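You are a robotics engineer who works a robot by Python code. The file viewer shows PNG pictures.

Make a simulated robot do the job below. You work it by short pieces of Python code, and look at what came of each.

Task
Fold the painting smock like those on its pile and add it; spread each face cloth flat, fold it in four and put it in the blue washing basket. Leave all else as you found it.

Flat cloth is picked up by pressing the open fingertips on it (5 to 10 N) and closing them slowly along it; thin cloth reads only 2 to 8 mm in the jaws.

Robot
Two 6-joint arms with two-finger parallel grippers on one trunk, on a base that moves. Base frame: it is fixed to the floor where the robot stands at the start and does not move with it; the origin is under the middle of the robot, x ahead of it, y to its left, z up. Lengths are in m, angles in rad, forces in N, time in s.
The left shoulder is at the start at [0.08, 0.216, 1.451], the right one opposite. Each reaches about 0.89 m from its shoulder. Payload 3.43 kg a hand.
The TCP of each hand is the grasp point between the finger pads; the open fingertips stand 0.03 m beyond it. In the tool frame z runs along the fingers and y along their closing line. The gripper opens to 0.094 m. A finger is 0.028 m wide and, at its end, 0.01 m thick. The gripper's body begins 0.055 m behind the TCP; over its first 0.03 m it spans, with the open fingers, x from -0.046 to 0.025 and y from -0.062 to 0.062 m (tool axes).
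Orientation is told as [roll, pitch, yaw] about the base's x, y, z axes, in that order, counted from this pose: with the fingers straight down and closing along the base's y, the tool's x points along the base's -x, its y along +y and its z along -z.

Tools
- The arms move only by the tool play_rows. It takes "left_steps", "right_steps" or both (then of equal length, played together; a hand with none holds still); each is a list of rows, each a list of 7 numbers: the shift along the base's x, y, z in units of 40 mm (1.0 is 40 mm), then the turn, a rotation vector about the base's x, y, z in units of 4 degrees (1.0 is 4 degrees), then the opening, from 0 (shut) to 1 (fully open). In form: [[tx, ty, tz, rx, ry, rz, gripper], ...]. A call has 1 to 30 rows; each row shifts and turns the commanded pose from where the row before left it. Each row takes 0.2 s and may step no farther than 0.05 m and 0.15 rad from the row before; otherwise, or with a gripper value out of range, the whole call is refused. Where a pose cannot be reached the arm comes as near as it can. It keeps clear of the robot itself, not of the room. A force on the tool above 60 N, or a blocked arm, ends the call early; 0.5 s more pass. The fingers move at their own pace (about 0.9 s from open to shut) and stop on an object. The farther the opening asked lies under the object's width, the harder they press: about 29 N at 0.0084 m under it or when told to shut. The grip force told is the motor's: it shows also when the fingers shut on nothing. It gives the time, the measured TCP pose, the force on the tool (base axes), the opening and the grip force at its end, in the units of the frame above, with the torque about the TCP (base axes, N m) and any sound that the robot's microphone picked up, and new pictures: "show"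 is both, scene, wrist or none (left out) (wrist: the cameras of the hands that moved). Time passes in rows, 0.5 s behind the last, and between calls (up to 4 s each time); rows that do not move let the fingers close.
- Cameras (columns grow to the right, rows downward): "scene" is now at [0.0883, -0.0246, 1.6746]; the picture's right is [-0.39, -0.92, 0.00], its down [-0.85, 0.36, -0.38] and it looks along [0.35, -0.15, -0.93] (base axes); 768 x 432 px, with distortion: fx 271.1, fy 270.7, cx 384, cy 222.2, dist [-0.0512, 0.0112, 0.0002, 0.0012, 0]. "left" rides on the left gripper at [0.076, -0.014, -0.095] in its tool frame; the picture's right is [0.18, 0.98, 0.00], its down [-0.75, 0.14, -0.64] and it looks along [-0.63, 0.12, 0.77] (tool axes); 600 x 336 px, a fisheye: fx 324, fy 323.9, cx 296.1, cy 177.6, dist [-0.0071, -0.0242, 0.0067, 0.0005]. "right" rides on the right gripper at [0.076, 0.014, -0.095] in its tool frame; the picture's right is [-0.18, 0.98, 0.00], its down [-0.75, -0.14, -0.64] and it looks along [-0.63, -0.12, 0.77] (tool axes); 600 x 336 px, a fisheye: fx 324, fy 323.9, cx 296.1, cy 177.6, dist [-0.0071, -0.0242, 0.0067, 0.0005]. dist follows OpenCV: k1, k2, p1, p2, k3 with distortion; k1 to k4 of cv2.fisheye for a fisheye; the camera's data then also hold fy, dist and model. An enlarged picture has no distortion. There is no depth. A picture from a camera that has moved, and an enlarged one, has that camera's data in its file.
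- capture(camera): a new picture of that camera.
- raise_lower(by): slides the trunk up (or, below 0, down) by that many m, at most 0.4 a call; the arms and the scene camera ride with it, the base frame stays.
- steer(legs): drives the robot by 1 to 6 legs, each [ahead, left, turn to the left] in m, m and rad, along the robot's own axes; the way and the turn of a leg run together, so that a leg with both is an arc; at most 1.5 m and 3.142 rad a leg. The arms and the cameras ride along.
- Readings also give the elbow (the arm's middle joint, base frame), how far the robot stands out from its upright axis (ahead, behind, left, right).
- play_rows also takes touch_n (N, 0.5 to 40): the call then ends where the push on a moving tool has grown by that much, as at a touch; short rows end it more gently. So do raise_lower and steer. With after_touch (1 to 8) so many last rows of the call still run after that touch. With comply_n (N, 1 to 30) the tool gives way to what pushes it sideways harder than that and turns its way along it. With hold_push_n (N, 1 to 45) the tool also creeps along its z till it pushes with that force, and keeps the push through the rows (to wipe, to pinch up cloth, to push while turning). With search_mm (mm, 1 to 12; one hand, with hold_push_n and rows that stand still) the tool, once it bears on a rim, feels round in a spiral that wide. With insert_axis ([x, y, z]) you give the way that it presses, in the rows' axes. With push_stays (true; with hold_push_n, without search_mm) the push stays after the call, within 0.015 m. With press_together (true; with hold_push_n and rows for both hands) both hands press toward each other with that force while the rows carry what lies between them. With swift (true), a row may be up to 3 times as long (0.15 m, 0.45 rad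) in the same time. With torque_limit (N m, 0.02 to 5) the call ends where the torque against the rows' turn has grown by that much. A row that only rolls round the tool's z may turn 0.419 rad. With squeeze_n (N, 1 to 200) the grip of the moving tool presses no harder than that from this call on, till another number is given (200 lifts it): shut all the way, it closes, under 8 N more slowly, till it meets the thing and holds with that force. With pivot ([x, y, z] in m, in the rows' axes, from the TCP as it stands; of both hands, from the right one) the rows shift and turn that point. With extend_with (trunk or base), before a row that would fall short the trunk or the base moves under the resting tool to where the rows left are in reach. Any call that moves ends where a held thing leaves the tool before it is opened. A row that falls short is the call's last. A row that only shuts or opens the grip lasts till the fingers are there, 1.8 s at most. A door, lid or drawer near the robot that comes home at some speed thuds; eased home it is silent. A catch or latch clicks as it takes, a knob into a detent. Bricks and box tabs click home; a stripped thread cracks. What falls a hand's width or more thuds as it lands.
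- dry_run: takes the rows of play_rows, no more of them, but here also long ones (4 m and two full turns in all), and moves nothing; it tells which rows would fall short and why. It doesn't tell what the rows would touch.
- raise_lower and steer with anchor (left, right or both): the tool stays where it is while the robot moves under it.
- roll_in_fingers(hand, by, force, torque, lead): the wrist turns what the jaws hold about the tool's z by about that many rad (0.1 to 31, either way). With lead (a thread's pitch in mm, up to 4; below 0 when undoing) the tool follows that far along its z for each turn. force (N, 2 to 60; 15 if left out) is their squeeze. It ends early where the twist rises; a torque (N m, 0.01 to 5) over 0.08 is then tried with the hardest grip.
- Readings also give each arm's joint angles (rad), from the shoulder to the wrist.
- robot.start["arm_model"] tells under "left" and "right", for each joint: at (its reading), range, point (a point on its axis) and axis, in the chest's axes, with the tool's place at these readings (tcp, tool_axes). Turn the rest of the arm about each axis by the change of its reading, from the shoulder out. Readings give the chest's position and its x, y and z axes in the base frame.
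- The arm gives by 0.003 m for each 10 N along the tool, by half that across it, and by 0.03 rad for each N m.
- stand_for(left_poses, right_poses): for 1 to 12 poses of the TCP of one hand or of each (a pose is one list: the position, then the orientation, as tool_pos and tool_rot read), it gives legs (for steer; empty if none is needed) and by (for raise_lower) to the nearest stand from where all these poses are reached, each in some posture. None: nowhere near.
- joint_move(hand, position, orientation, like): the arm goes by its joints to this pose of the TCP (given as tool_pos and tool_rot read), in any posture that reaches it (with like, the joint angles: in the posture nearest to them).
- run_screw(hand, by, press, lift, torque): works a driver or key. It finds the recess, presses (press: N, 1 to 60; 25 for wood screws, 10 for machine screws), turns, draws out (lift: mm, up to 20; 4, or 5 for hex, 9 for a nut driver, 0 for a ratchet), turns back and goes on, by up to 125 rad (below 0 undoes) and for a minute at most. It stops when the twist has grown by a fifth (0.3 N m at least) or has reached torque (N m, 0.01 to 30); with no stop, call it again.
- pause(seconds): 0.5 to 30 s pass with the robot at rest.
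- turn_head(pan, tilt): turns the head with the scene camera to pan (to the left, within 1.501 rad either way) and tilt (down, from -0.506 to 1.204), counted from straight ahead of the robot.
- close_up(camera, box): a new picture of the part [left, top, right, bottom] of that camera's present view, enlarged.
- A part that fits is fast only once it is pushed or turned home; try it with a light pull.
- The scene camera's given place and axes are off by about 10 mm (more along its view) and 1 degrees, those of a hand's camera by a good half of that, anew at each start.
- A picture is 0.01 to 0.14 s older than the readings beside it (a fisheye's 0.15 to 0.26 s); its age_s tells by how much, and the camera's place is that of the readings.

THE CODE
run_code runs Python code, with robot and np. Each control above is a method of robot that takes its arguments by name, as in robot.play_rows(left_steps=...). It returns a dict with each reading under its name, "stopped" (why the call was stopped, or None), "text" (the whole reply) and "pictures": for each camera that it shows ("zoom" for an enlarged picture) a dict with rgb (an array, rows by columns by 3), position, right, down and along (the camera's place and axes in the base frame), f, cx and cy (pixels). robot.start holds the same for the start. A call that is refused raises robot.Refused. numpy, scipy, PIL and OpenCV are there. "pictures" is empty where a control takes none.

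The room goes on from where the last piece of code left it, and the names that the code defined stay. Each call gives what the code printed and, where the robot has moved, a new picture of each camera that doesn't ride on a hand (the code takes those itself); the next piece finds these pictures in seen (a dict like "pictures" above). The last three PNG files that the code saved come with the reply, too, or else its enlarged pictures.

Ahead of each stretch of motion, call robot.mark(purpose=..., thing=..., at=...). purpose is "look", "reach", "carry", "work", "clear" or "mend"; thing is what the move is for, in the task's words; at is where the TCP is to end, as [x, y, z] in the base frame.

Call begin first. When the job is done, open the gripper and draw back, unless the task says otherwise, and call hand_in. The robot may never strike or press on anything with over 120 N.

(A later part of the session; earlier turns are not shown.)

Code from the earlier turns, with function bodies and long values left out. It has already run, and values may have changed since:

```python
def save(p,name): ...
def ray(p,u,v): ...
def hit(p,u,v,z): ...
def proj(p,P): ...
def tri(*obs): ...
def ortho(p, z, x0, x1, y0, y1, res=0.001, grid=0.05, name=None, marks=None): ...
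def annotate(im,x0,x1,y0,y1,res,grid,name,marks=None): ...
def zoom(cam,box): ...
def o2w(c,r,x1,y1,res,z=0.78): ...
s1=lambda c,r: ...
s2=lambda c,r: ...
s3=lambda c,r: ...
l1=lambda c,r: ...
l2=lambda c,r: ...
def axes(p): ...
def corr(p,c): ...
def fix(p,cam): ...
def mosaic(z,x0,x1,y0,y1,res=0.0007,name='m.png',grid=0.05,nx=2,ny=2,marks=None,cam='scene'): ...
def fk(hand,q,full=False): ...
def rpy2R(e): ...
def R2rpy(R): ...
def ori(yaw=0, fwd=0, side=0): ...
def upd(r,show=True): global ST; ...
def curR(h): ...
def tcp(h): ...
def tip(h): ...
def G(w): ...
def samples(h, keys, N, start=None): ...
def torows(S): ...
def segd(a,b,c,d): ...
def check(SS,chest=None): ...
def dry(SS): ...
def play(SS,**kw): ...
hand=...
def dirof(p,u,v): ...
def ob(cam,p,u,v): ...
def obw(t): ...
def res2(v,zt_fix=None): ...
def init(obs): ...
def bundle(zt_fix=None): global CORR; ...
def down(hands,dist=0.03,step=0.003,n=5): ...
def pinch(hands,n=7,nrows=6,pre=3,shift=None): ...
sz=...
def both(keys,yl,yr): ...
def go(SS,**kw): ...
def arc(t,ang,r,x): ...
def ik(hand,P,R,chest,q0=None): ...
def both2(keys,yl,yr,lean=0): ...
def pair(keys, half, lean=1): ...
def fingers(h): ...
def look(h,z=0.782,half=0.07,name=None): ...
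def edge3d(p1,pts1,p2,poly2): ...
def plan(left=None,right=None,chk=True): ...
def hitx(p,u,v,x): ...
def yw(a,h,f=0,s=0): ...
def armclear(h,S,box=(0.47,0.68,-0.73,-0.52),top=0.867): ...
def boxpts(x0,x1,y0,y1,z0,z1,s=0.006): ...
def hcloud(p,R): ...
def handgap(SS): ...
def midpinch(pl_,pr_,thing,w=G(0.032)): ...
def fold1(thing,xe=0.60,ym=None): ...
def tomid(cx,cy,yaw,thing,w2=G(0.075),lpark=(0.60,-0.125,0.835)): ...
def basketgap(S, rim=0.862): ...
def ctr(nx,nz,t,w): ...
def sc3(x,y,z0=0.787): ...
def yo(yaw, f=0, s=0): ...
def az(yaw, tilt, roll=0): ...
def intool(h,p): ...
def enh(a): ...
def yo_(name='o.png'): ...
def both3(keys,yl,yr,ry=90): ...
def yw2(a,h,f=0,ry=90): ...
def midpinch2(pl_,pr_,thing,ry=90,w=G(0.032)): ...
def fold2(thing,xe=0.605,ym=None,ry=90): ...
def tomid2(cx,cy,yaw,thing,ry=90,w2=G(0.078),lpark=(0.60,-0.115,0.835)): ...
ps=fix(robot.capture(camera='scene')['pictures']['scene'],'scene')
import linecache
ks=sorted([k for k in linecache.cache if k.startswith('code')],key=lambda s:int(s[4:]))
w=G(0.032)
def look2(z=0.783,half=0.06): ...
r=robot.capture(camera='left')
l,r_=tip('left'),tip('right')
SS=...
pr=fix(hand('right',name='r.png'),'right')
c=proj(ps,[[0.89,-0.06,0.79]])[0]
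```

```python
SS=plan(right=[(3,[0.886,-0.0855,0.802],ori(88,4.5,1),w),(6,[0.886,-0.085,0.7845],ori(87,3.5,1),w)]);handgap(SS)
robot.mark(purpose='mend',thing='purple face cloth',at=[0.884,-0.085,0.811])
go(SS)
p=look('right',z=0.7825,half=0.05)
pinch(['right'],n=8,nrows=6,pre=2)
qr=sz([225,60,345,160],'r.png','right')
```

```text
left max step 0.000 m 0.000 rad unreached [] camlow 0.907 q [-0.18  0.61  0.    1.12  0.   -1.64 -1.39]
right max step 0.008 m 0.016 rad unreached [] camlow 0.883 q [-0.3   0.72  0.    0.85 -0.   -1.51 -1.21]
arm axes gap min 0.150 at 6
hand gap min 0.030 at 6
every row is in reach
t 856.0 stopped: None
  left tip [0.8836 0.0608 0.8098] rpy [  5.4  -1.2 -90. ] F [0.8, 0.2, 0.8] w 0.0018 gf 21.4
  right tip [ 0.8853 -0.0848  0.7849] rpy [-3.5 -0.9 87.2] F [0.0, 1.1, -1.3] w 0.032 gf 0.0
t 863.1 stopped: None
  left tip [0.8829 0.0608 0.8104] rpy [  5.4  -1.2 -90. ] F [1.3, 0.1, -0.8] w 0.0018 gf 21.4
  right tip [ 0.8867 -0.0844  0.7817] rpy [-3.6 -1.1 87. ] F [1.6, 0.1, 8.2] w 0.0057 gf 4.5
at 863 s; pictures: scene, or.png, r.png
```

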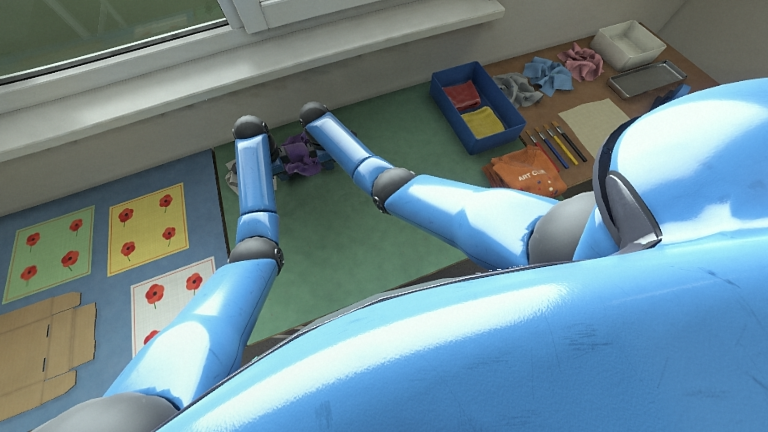

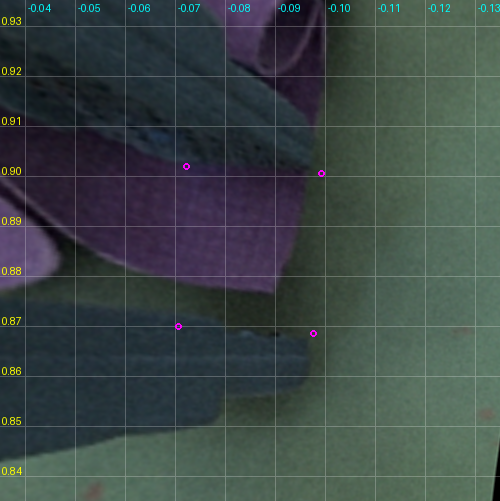

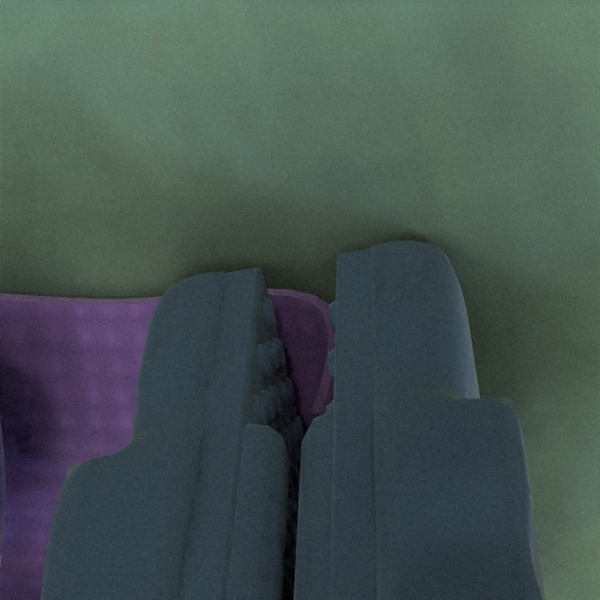

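```python
l,r_=tip('left'),tip('right')
L=[(4,l+[0,0,0.001],curR('left'),0),(7,[0.882,0.06,0.822],ori(-90,7,-1),0),(12,[0.872,0.062,0.91],ori(-90,20),0),(17,[0.862,0.068,1.01],ori(-90,37),0),(21,[0.855,0.072,1.07],ori(-90,45),0)]
R_=[(2,r_+[0,0,0.0005],curR('right'),0),(4,r_+[0,0,0.004],curR('right'),0),(7,[0.883,-0.09,0.818],ori(88,7,1),0),(12,[0.872,-0.112,0.91],ori(90,20),0),(17,[0.862,-0.133,1.01],ori(90,37),0),(21,[0.855,-0.143,1.07],ori(90,45),0)]
SS=plan(left=L,right=R_);handgap(SS)
robot.mark(purpose='work',thing='purple face cloth',at=[0.834,-0.143,1.091])
go(SS)
c=proj(ps,[[0.86,-0.035,0.95]])[0];qs=sz([c[0]-75,c[1]-55,c[0]+75,c[1]+55],'s.png')
pl=fix(hand('left',name='l.png'),'left');pr=fix(hand('right',name='r.png'),'right')
```

```text
left max step 0.022 m 0.065 rad unreached [] camlow 0.908 q [-0.25  0.44  0.    2.13 -0.18 -1.8  -1.44]
right max step 0.021 m 0.065 rad unreached [] camlow 0.880 q [-0.31  0.45  0.    2.11 -0.22 -1.79 -1.4 ]
arm axes gap min 0.149 at 3
hand gap min 0.029 at 4
every row is in reach
t 867.7 stopped: None
  left tip [0.856  0.072  1.0698] rpy [ 44.7   0.  -90.2] F [0.1, -1.9, 0.3] w 0.0018 gf 20.9
  right tip [ 0.854  -0.1439  1.066 ] rpy [-44.8   0.   90. ] F [2.5, -0.8, 0.7] w 0.0021 gf 29.2
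at 870 s; pictures: scene, s.png, l.png, r.png
```

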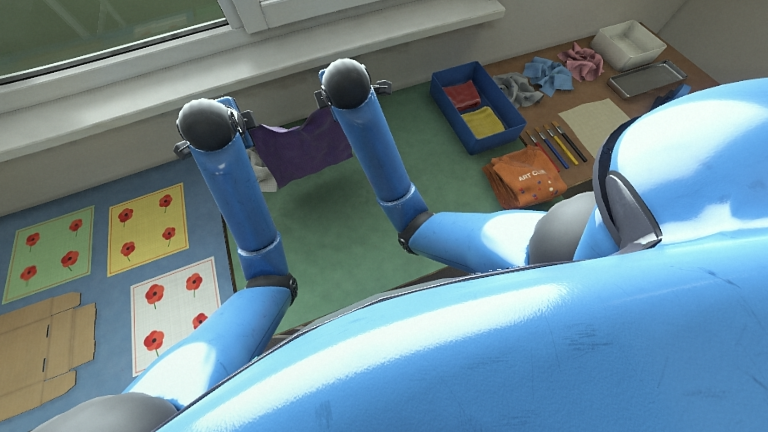

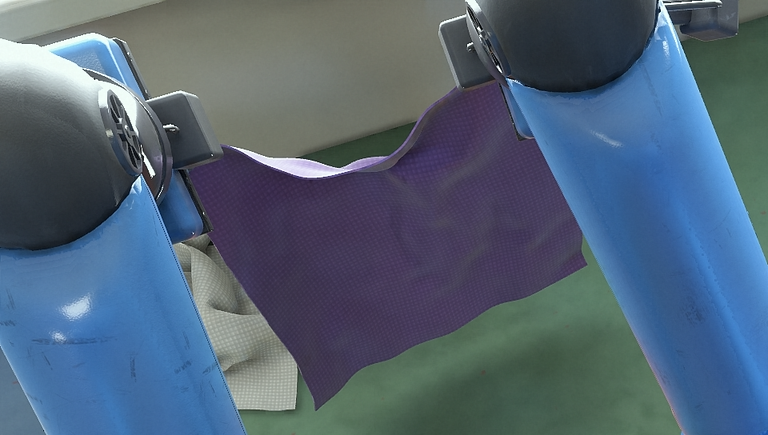

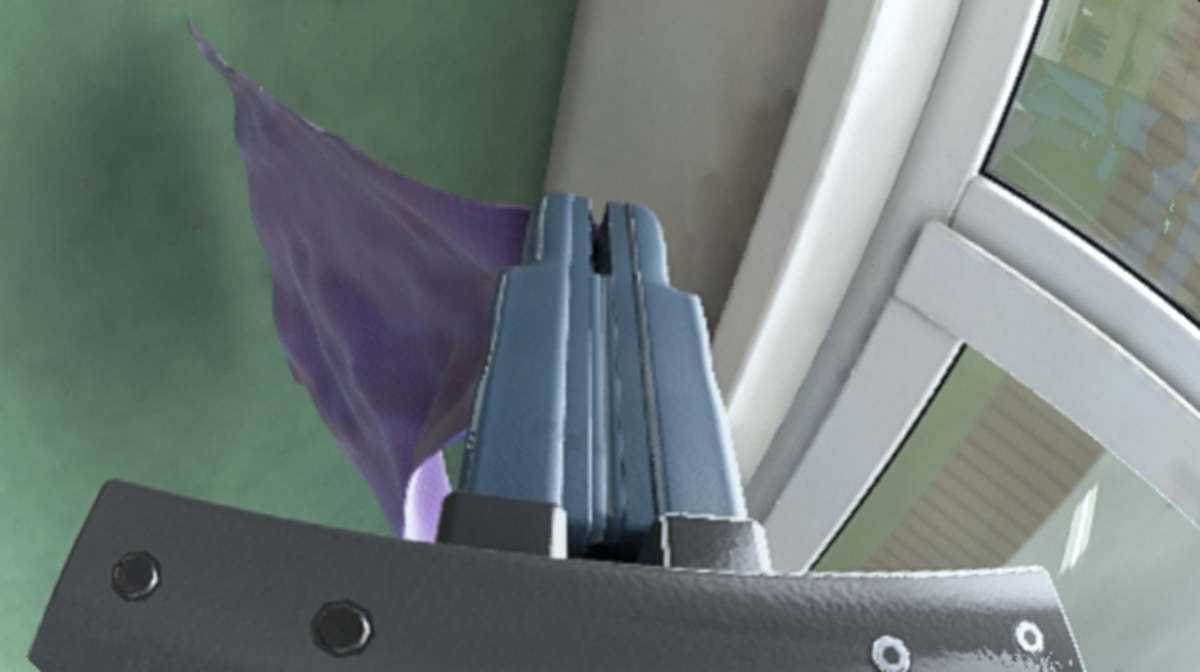

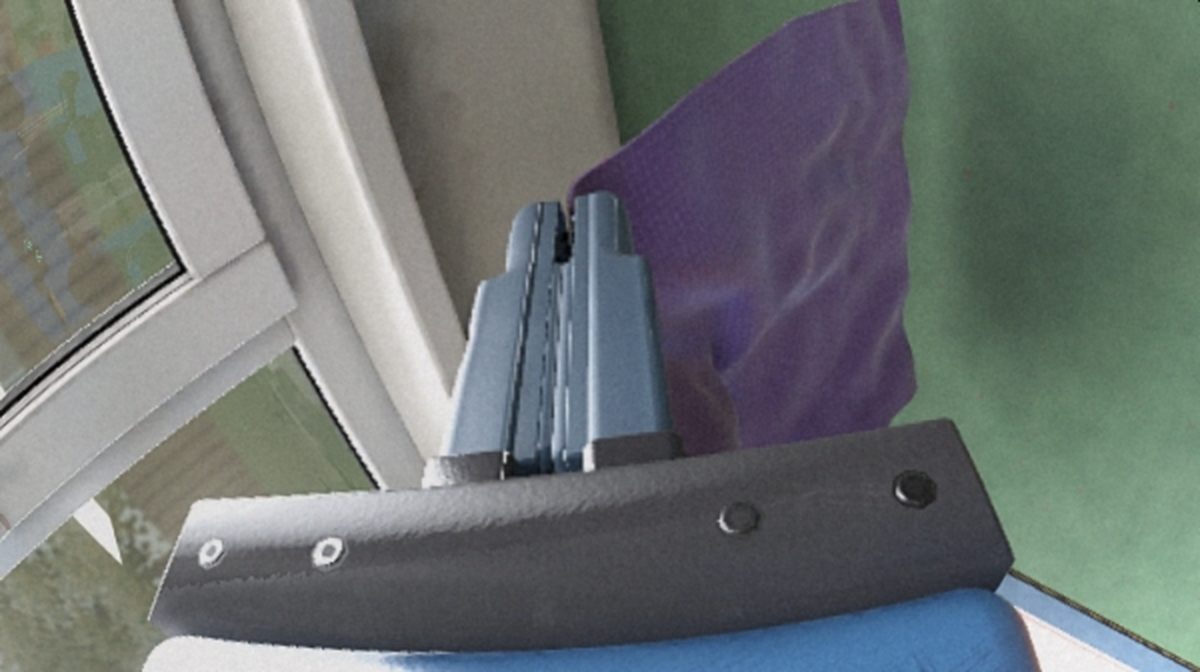

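```python
print(tri((qs,316,409),(pl,95,10)))
print(tri((qs,587,265),(pl,295/2,380/2)))
print(tri((qs,316,409),(pr,914/2,392/2)))
ql=sz([70,0,230,200],'l.png','left')
```

```text
(array([0.8371, 0.0801, 0.8079]), [0.0017, 0.0017])
(array([ 0.8749, -0.1671,  0.8188]), [0.0008, 0.0008])
(array([0.8298, 0.0811, 0.8281]), [0.0076, 0.0076])
at 870 s; pictures: l.png
```

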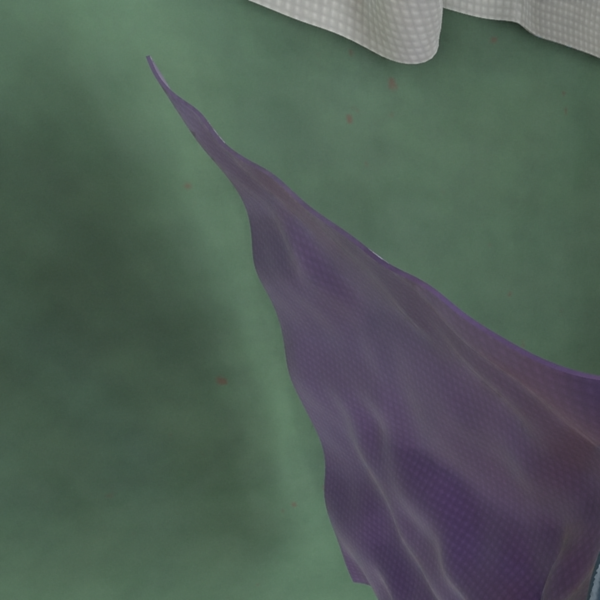

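```python
robot.mark(purpose='carry',thing='purple face cloth',at=[0.834,-0.48,1.09])
r=upd(robot.steer(legs=[[-0.003,-0.335,-0.008]]))
print({k:v for k,v in r.items() if 'base' in k or 'chest' in k})
ps=fix(robot.capture(camera='scene')['pictures']['scene'],'scene')
c=proj(ps,[(tip('left')+tip('right'))/2-[0,0,0.12]])[0];qs=sz([c[0]-75,c[1]-55,c[0]+75,c[1]+55],'s.png')
pl=fix(hand('left',name='l.png'),'left');pr=fix(hand('right',name='r.png'),'right')
```

```text
t 873.2 stopped: None
  left tip [ 0.8543 -0.2715  1.0701] rpy [ 45.1   0.1 -90.6] F [0.9, -0.9, -0.2] w 0.0018 gf 21.6
  right tip [ 0.8511 -0.4871  1.0656] rpy [-44.8  -0.1  89.5] F [2.9, 0.5, 0.2] w 0.0021 gf 28.6
{'chest position': [0.2301, -0.3869, 1.3018], 'chest axes': [[1.0, -0.0011, -0.0001], [0.0011, 1.0, 0.0012], [0.0001, -0.0012, 1.0]]}
at 874 s; pictures: scene, s.png, l.png, r.png
```

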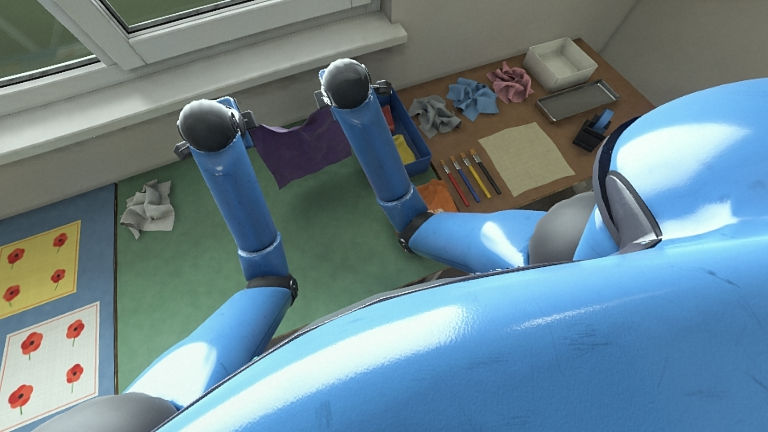

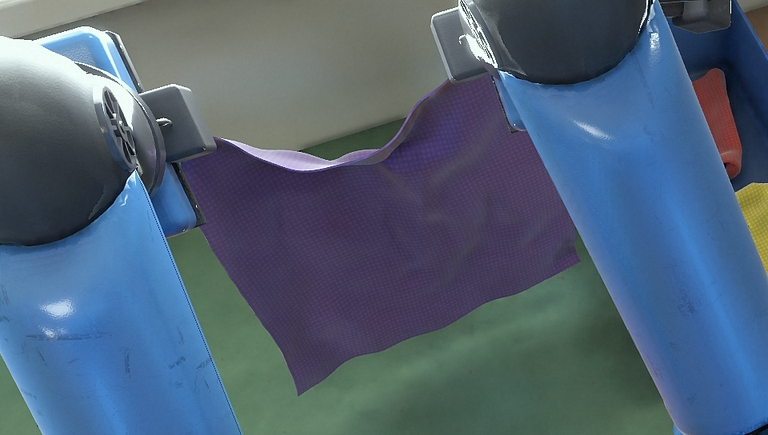

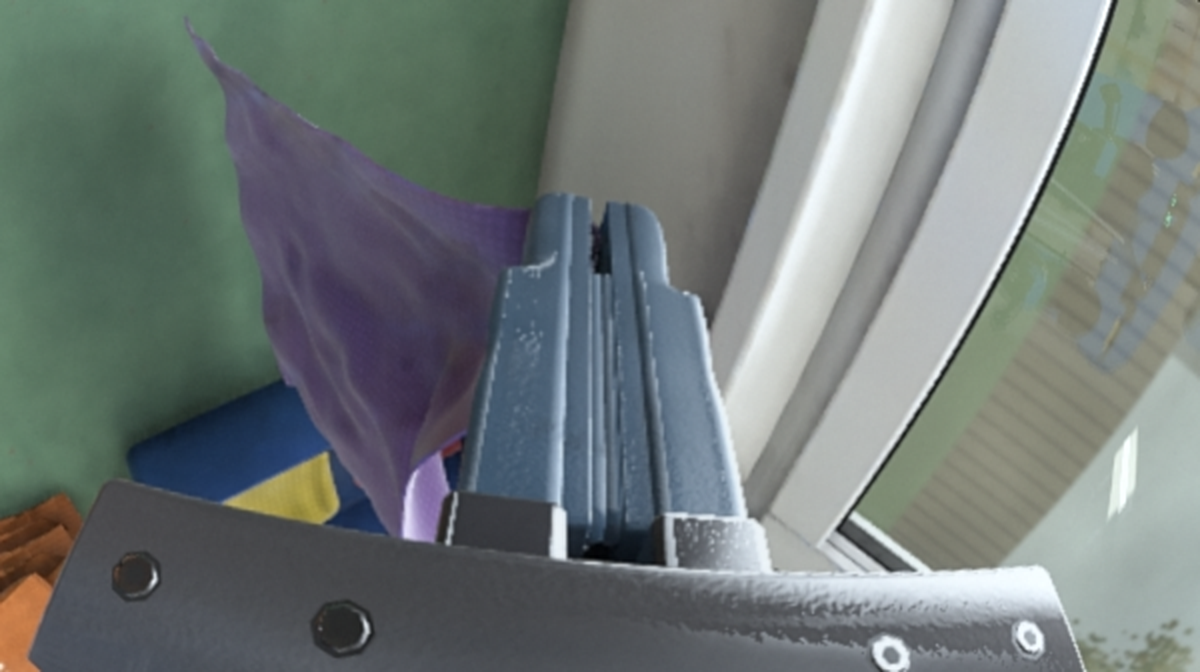

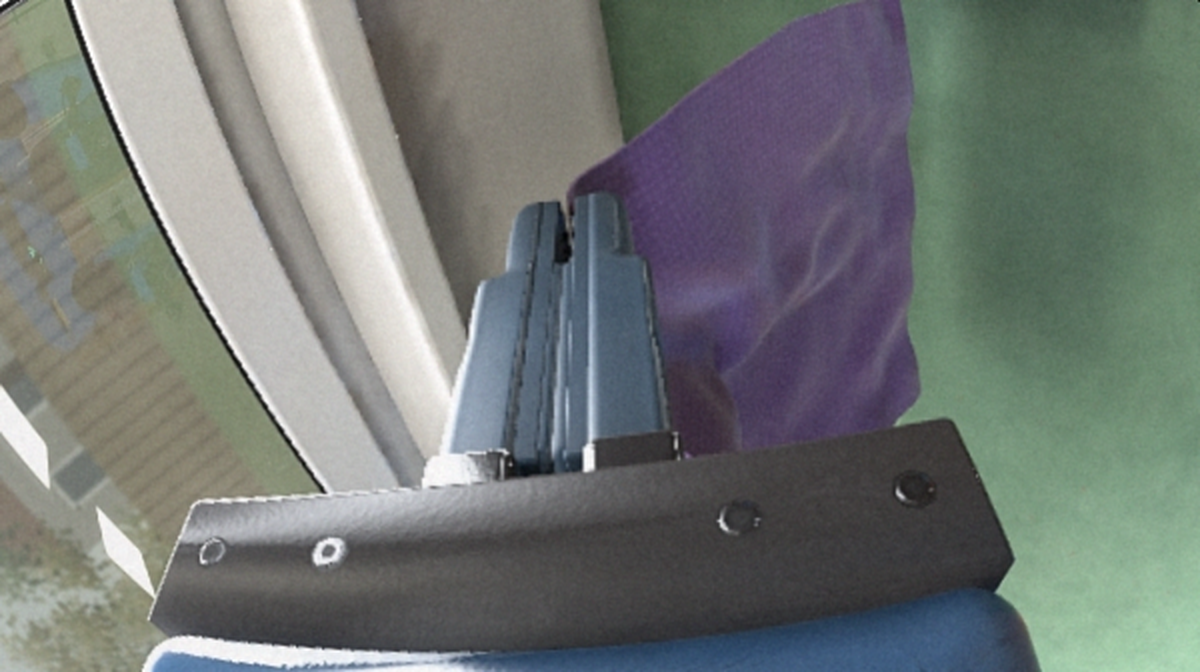

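```python
yl,yr=-0.188,-0.422
SS=plan(**both3([(8,.89,0,1.058,45,0)],yl,yr,90));handgap(SS)
robot.mark(purpose='work',thing='purple face cloth',at=[0.559,yr,0.838])
go(SS)
c=proj(ps,[(tip('left')+tip('right'))/2-[0,0,0.12]])[0];qs=sz([c[0]-75,c[1]-55,c[0]+75,c[1]+55],'s.png')
pl=fix(hand('left',name='l.png'),'left');pr=fix(hand('right',name='r.png'),'right')
```

```text
left max step 0.017 m 0.002 rad unreached [] camlow 1.121 q [-0.04  0.46  0.    2.04 -0.03 -1.71 -1.55]
right max step 0.014 m 0.002 rad unreached [] camlow 1.121 q [-0.41  0.53  0.    1.9  -0.29 -1.68 -1.3 ]
arm axes gap min 0.216 at 0
hand gap min 0.096 at 0
every row is in reach
t 876.4 stopped: None
  left tip [ 0.8903 -0.1866  1.0578] rpy [ 45.    0.  -90.2] F [-0.3, -2.1, -1.4] w 0.0018 gf 21.5
  right tip [ 0.8904 -0.4207  1.0581] rpy [-45.1   0.2  90. ] F [0.2, -0.3, -0.5] w 0.0021 gf 28.8
at 877 s; pictures: scene, s.png, l.png, r.png
```

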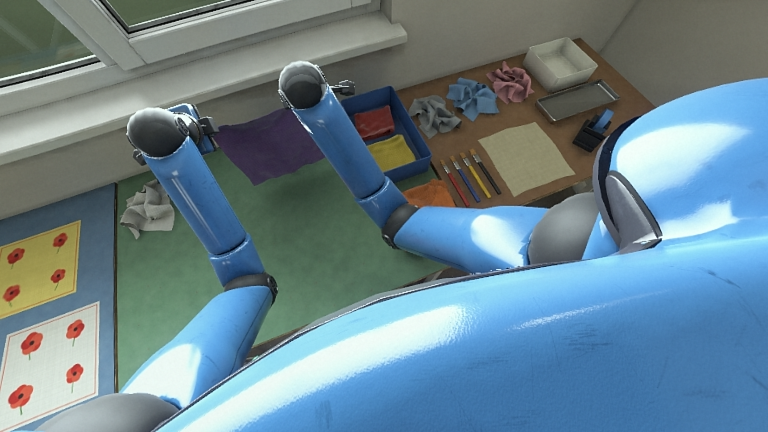

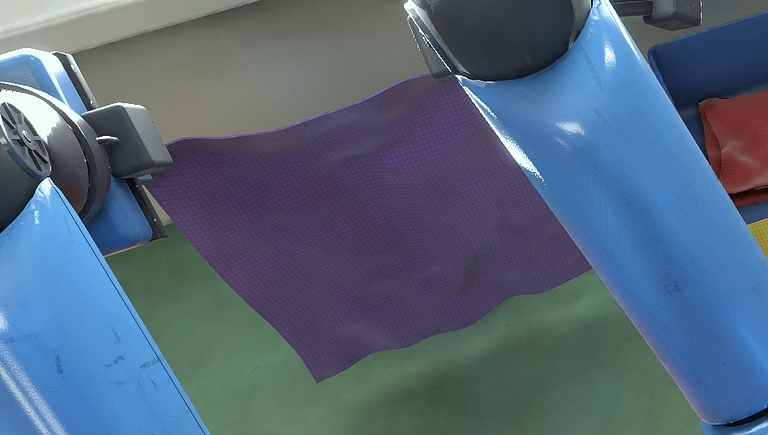

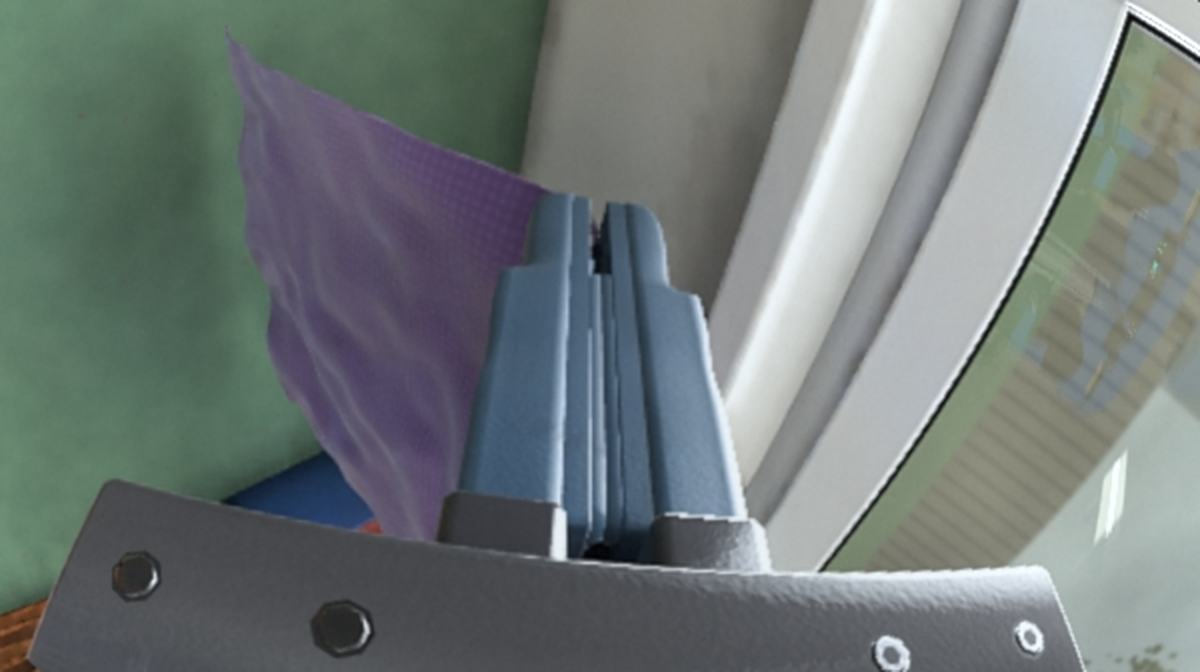

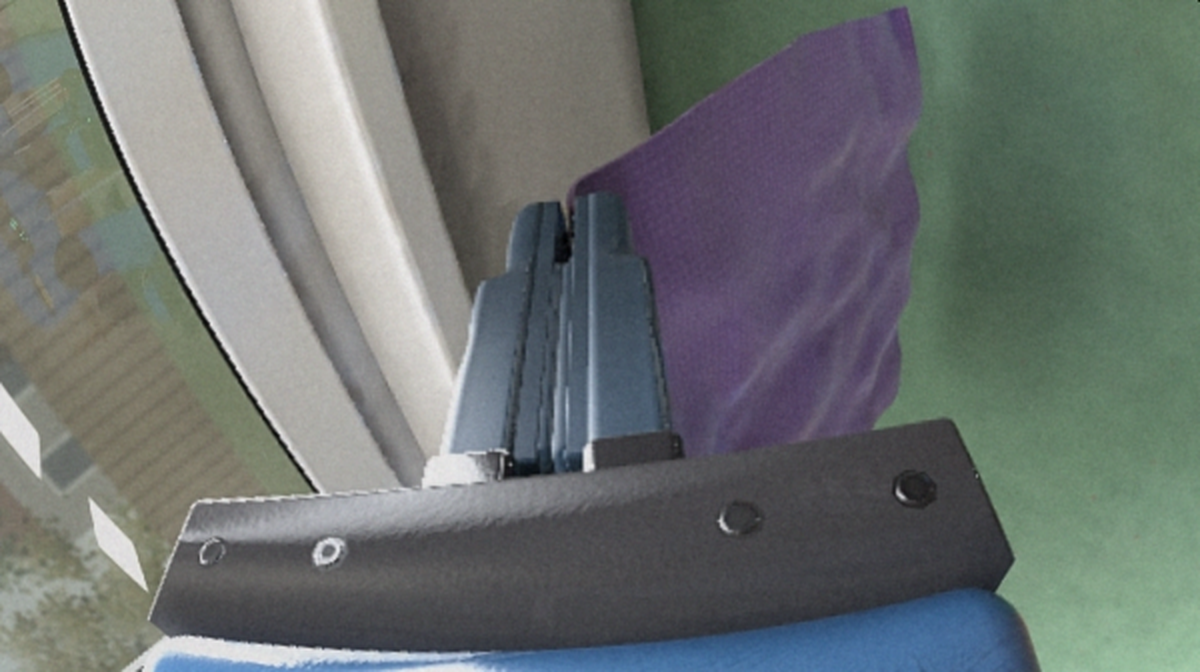

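```python
print(tri((qs,317,382),(pl,227/2,26/2)))
SS=plan(**both3([(2,.87,0,1.036,45,0),(5,.828,0,1.012,45,0),(9,.762,0,.945,45,0),(14,.672,0,.853,42,0),(17,.612,0,.818,40,0),(20,.578,0,.815,39,0)],yl,yr,90))
go(SS)
im,zz=mosaic(0.782,0.50,0.92,-0.50,-0.10,0.0005,'m.png',0.05)
pl=fix(hand('left',name='l.png'),'left');pr=fix(hand('right',name='r.png'),'right')
```

```text
(array([ 0.8894, -0.1839,  0.8044]), [0.0023, 0.0023])
left max step 0.026 m 0.014 rad unreached [] camlow 0.887 q [-0.15 -0.68  0.    2.37 -0.11 -1.02 -1.4 ]
right max step 0.026 m 0.014 rad unreached [] camlow 0.887 q [-0.98 -0.38  0.    2.21 -0.56 -1.43 -0.63]
arm axes gap min 0.234 at 15
every row is in reach
t 881.7 stopped: None
  left tip [ 0.5778 -0.1879  0.8154] rpy [ 39.1  -0.1 -89.6] F [2.4, -1.3, 1.2] w 0.0018 gf 20.7
  right tip [ 0.5778 -0.4214  0.8152] rpy [-39.    0.   90.2] F [3.7, 0.2, 1.2] w 0.0021 gf 29.0
at 882 s; pictures: scene, m.png, l.png, r.png
```

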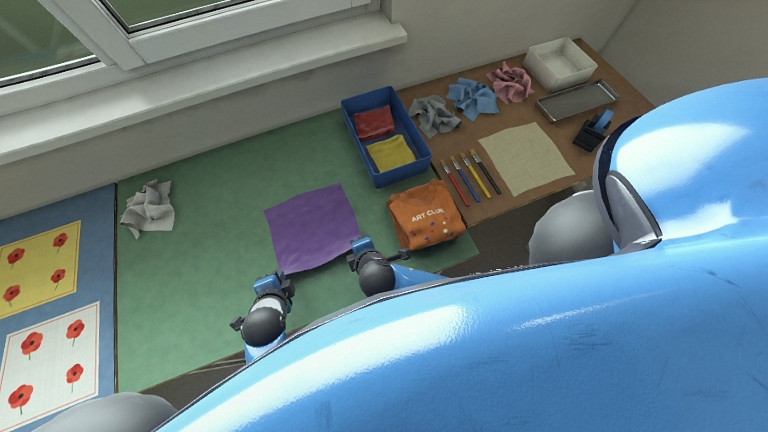

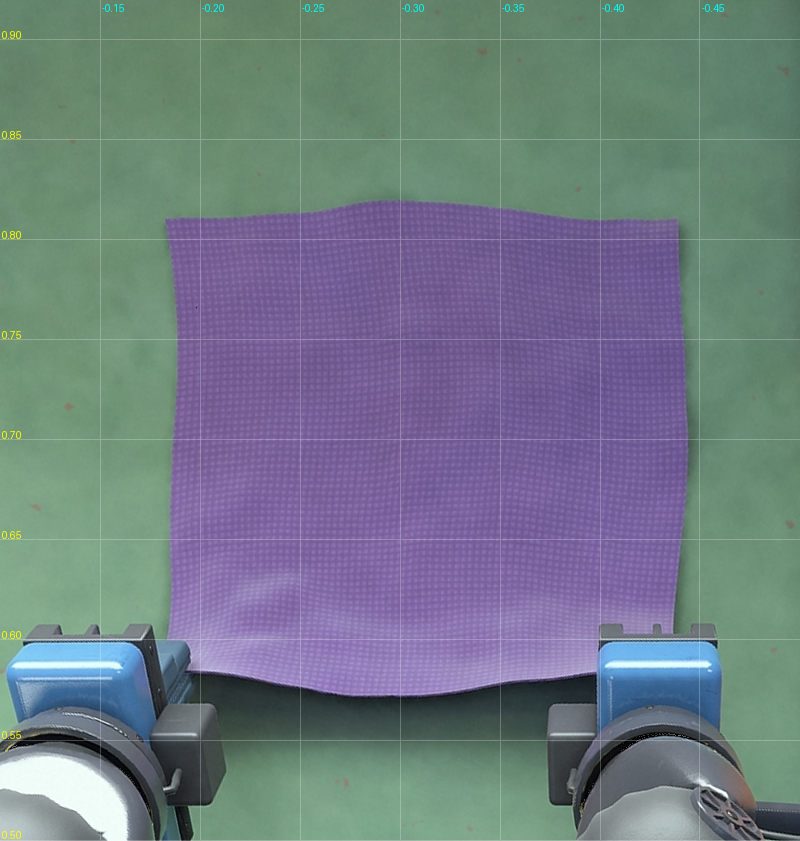

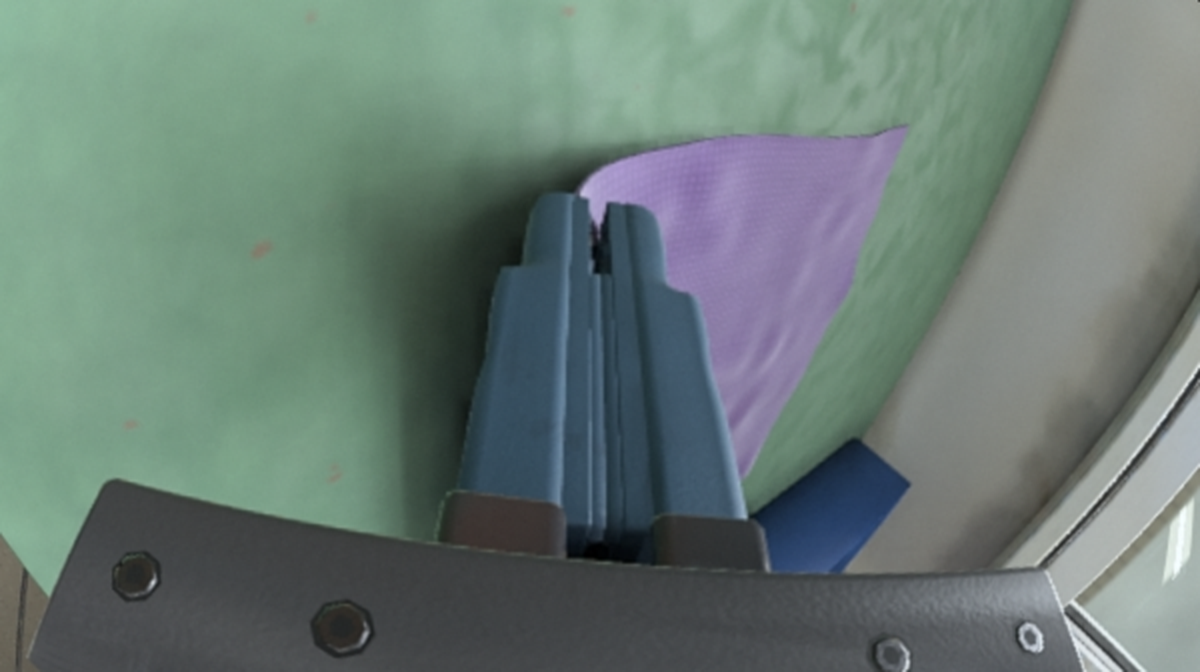

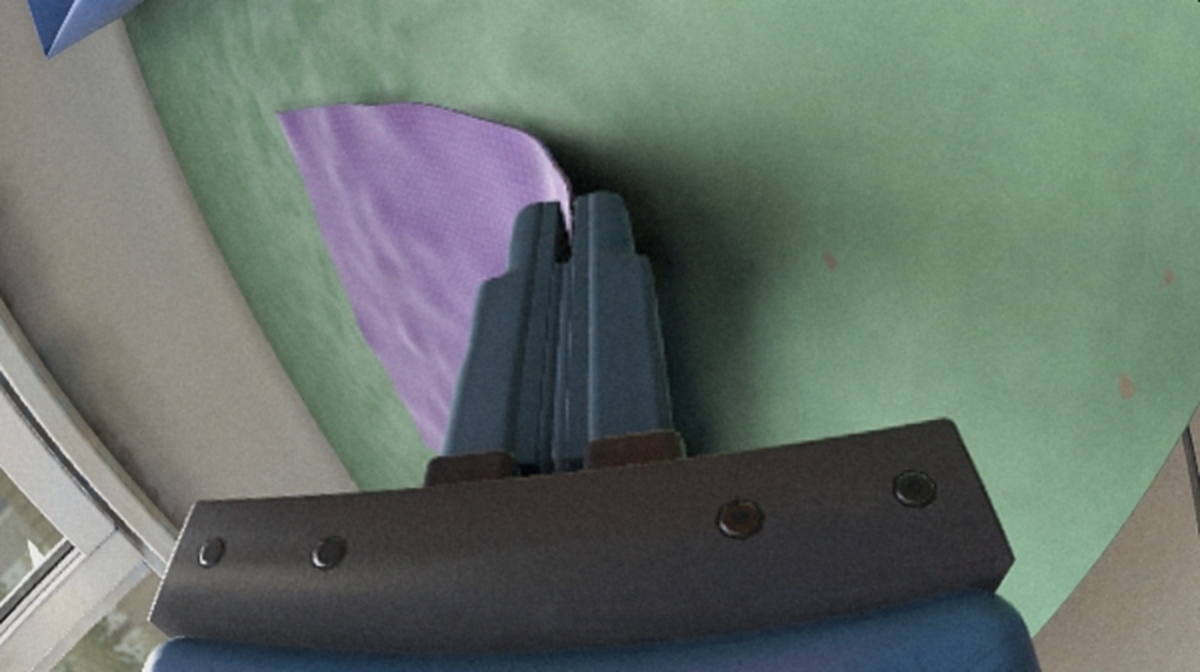

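```python
w=G(0.022)
SS=plan(**both3([(3,.574,0,.813,38,w),(7,.546,0,.815,31,w)],yl,yr,90))
robot.mark(purpose='clear',thing='purple face cloth',at=[0.531,yr,0.841])
go(SS)
im,zz=mosaic(0.782,0.50,0.86,-0.48,-0.14,0.0004,'m.png',0.02)
pl=fix(hand('left',name='l.png'),'left');pr=fix(hand('right',name='r.png'),'right')
```

```text
left max step 0.009 m 0.041 rad unreached [] camlow 0.886 q [-0.16 -0.69  0.    2.43 -0.09 -1.21 -1.4 ]
right max step 0.009 m 0.041 rad unreached [] camlow 0.886 q [-1.   -0.38  0.    2.27 -0.45 -1.58 -0.65]
arm axes gap min 0.233 at 0
every row is in reach
t 883.6 stopped: None
  left tip [ 0.5456 -0.1878  0.8146] rpy [ 31.1  -0.1 -90. ] F [2.0, -1.0, 0.6] w 0.0218 gf 0.1
  right tip [ 0.5459 -0.4226  0.8156] rpy [-30.8  -0.2  89.8] F [3.6, 1.7, 1.3] w 0.0218 gf 0.0
at 884 s; pictures: scene, m.png, l.png, r.png
```

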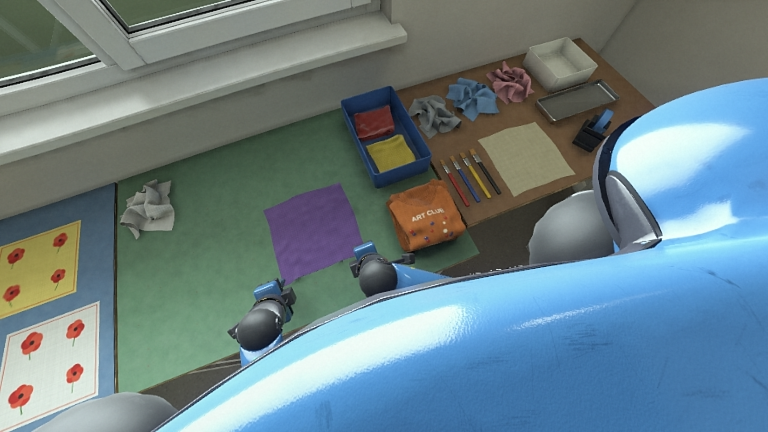

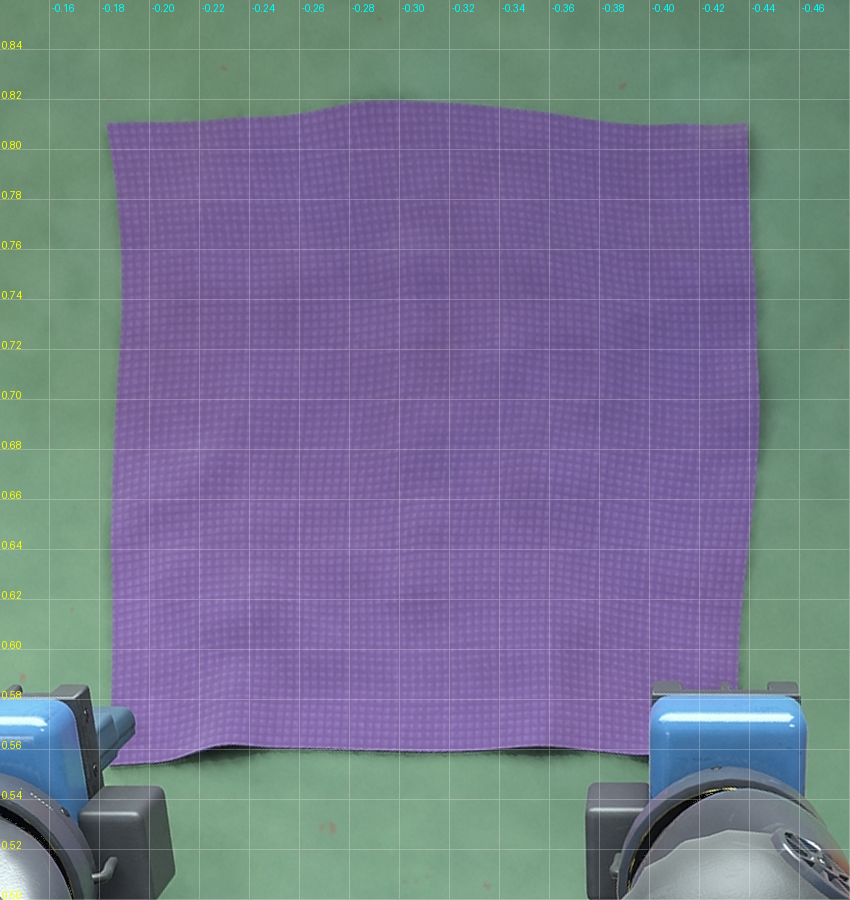

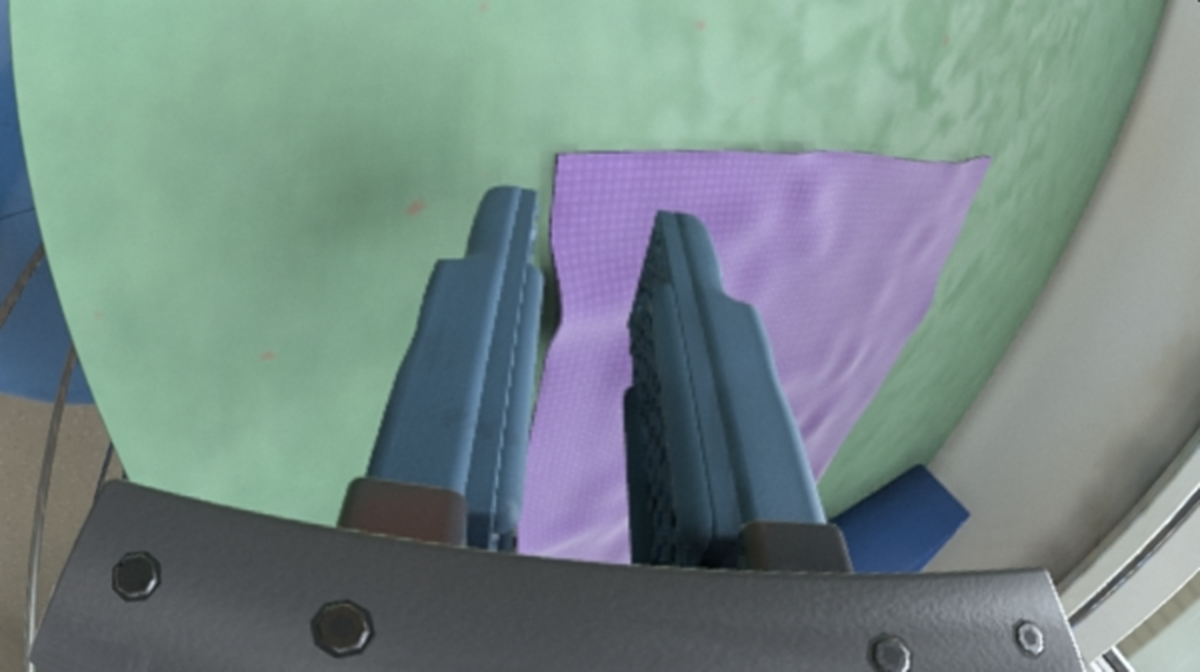

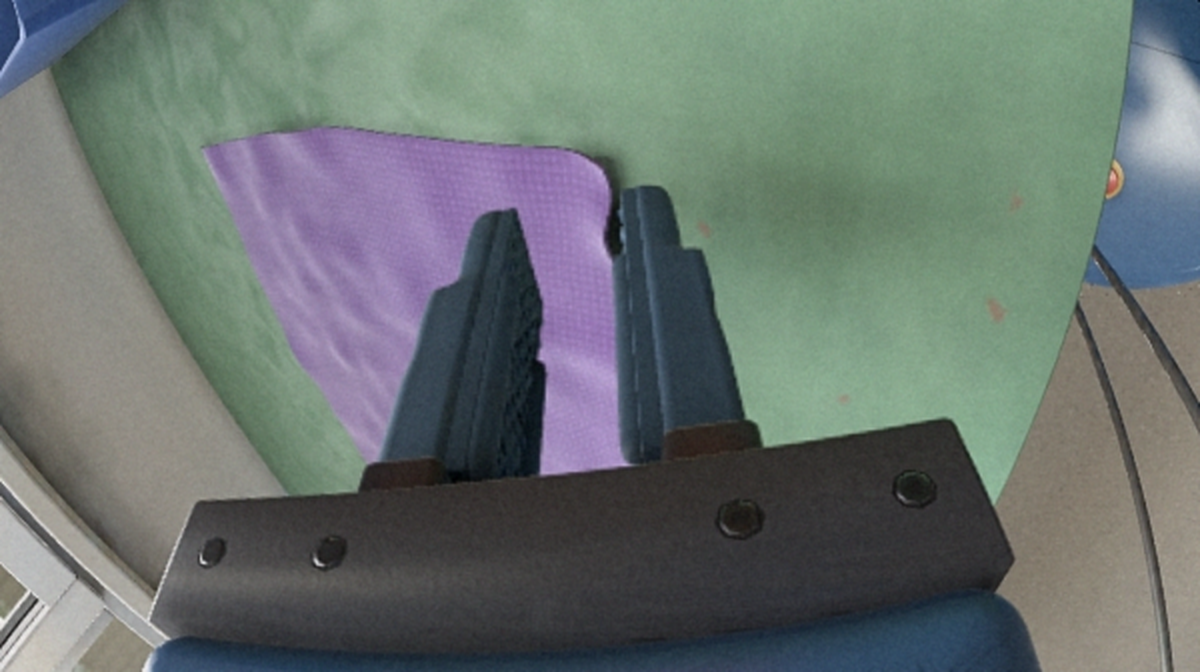

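```python
qr=sz([265,55,345,145],'r.png','right')
ortho(pr,0.782,0.52,0.64,-0.47,-0.35,0.0002,0.01,'o.png')
u=proj(pl,[[0.56,-0.43,0.79]])[0];print(u)
```

```text
[252.81893752 319.81138681]
at 884 s; pictures: r.png, o.png
```

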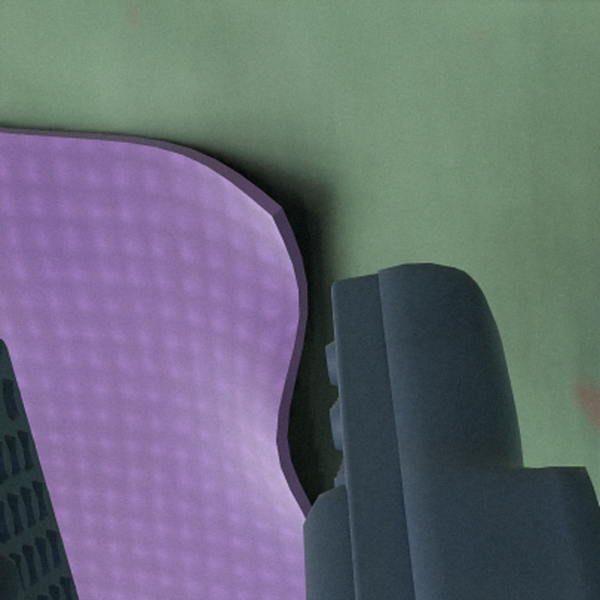

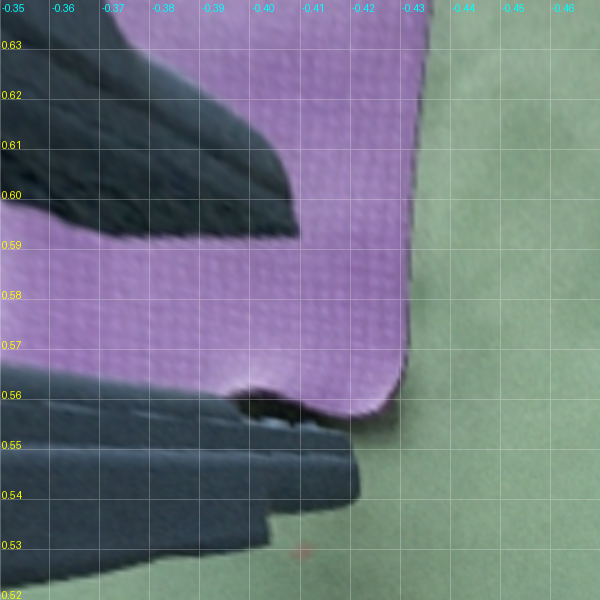

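```python
midpinch2((0.6835,-0.2005),(0.683,-0.4235),'purple face cloth',ry=90)
im,zz=mosaic(0.782,0.50,0.86,-0.48,-0.14,0.0005,'m.png',0.02)
ql=sz([200,40,400,170],'l.png','left');qr=sz([200,40,400,170],'r.png','right')
```

```text
left max step 0.025 m 0.088 rad unreached [] camlow 0.884 q [-0.08  0.08  0.    1.85  0.   -1.93 -1.49]
right max step 0.025 m 0.086 rad unreached [] camlow 0.884 q [-0.44  0.18  0.    1.72  0.   -1.9  -1.12]
arm axes gap min 0.223 at 9
hand gap min 0.103 at 9
every row is in reach
t 886.0 stopped: None
  left tip [ 0.6839 -0.2013  0.7849] rpy [  0.   -0.1 -90.2] F [-0.1, 0.7, 1.5] w 0.0317 gf 0.2
  right tip [ 0.6832 -0.4233  0.7834] rpy [ 0.   0.1 90.1] F [2.1, -0.5, 1.8] w 0.032 gf 0.1
t 890.0 stopped: None
  left tip [ 0.6836 -0.2015  0.7815] rpy [ -0.1   0.2 -90.1] F [-1.0, 0.3, 6.5] w 0.0 gf 23.1
  right tip [ 0.683  -0.4227  0.7819] rpy [ 0.   0.1 90.1] F [2.0, -0.5, 6.7] w 0.0023 gf 28.8
at 890 s; pictures: scene, m.png, l.png, r.png
```

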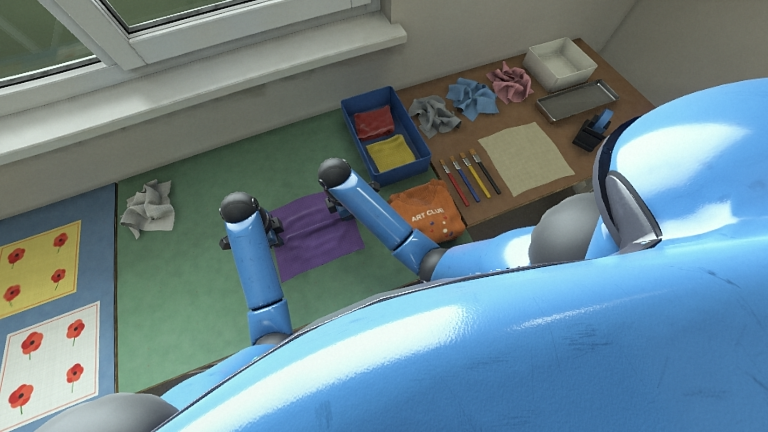

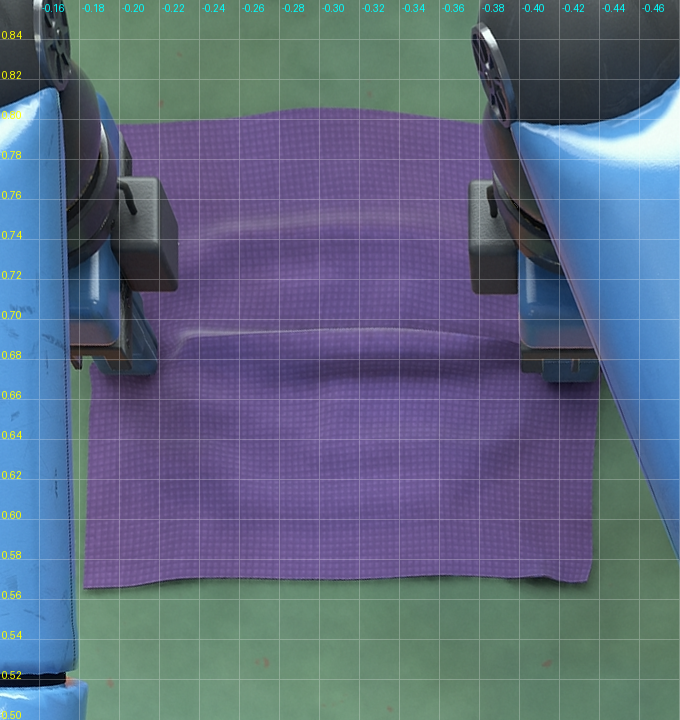

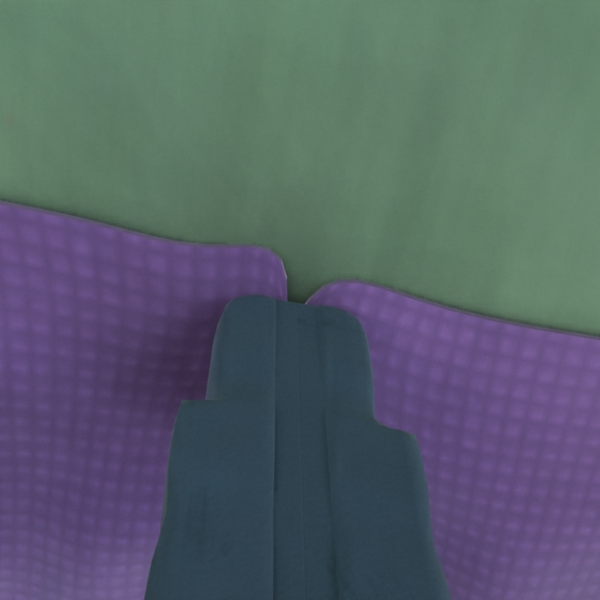

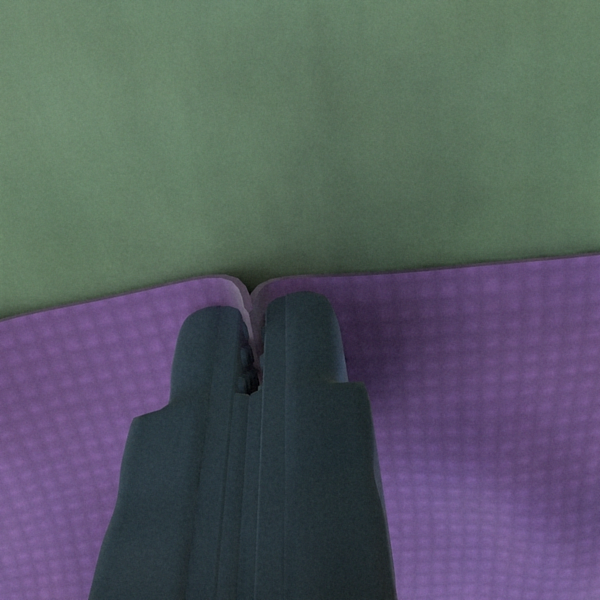

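```python
c=proj(ps,[[0.6836,-0.215,0.79]])[0];qs=sz([c[0]-12,c[1]-9,c[0]+12,c[1]+9],'s.png')
pr=fix(hand('right',name='r.png'),'right');u=proj(pr,[[0.6836,-0.215,0.785]])[0];print(u)
ql=sz([265,70,335,140],'l.png','left')
```

```text
[330.57972965 323.33480923]
at 890 s; pictures: s.png, r.png, l.png
```

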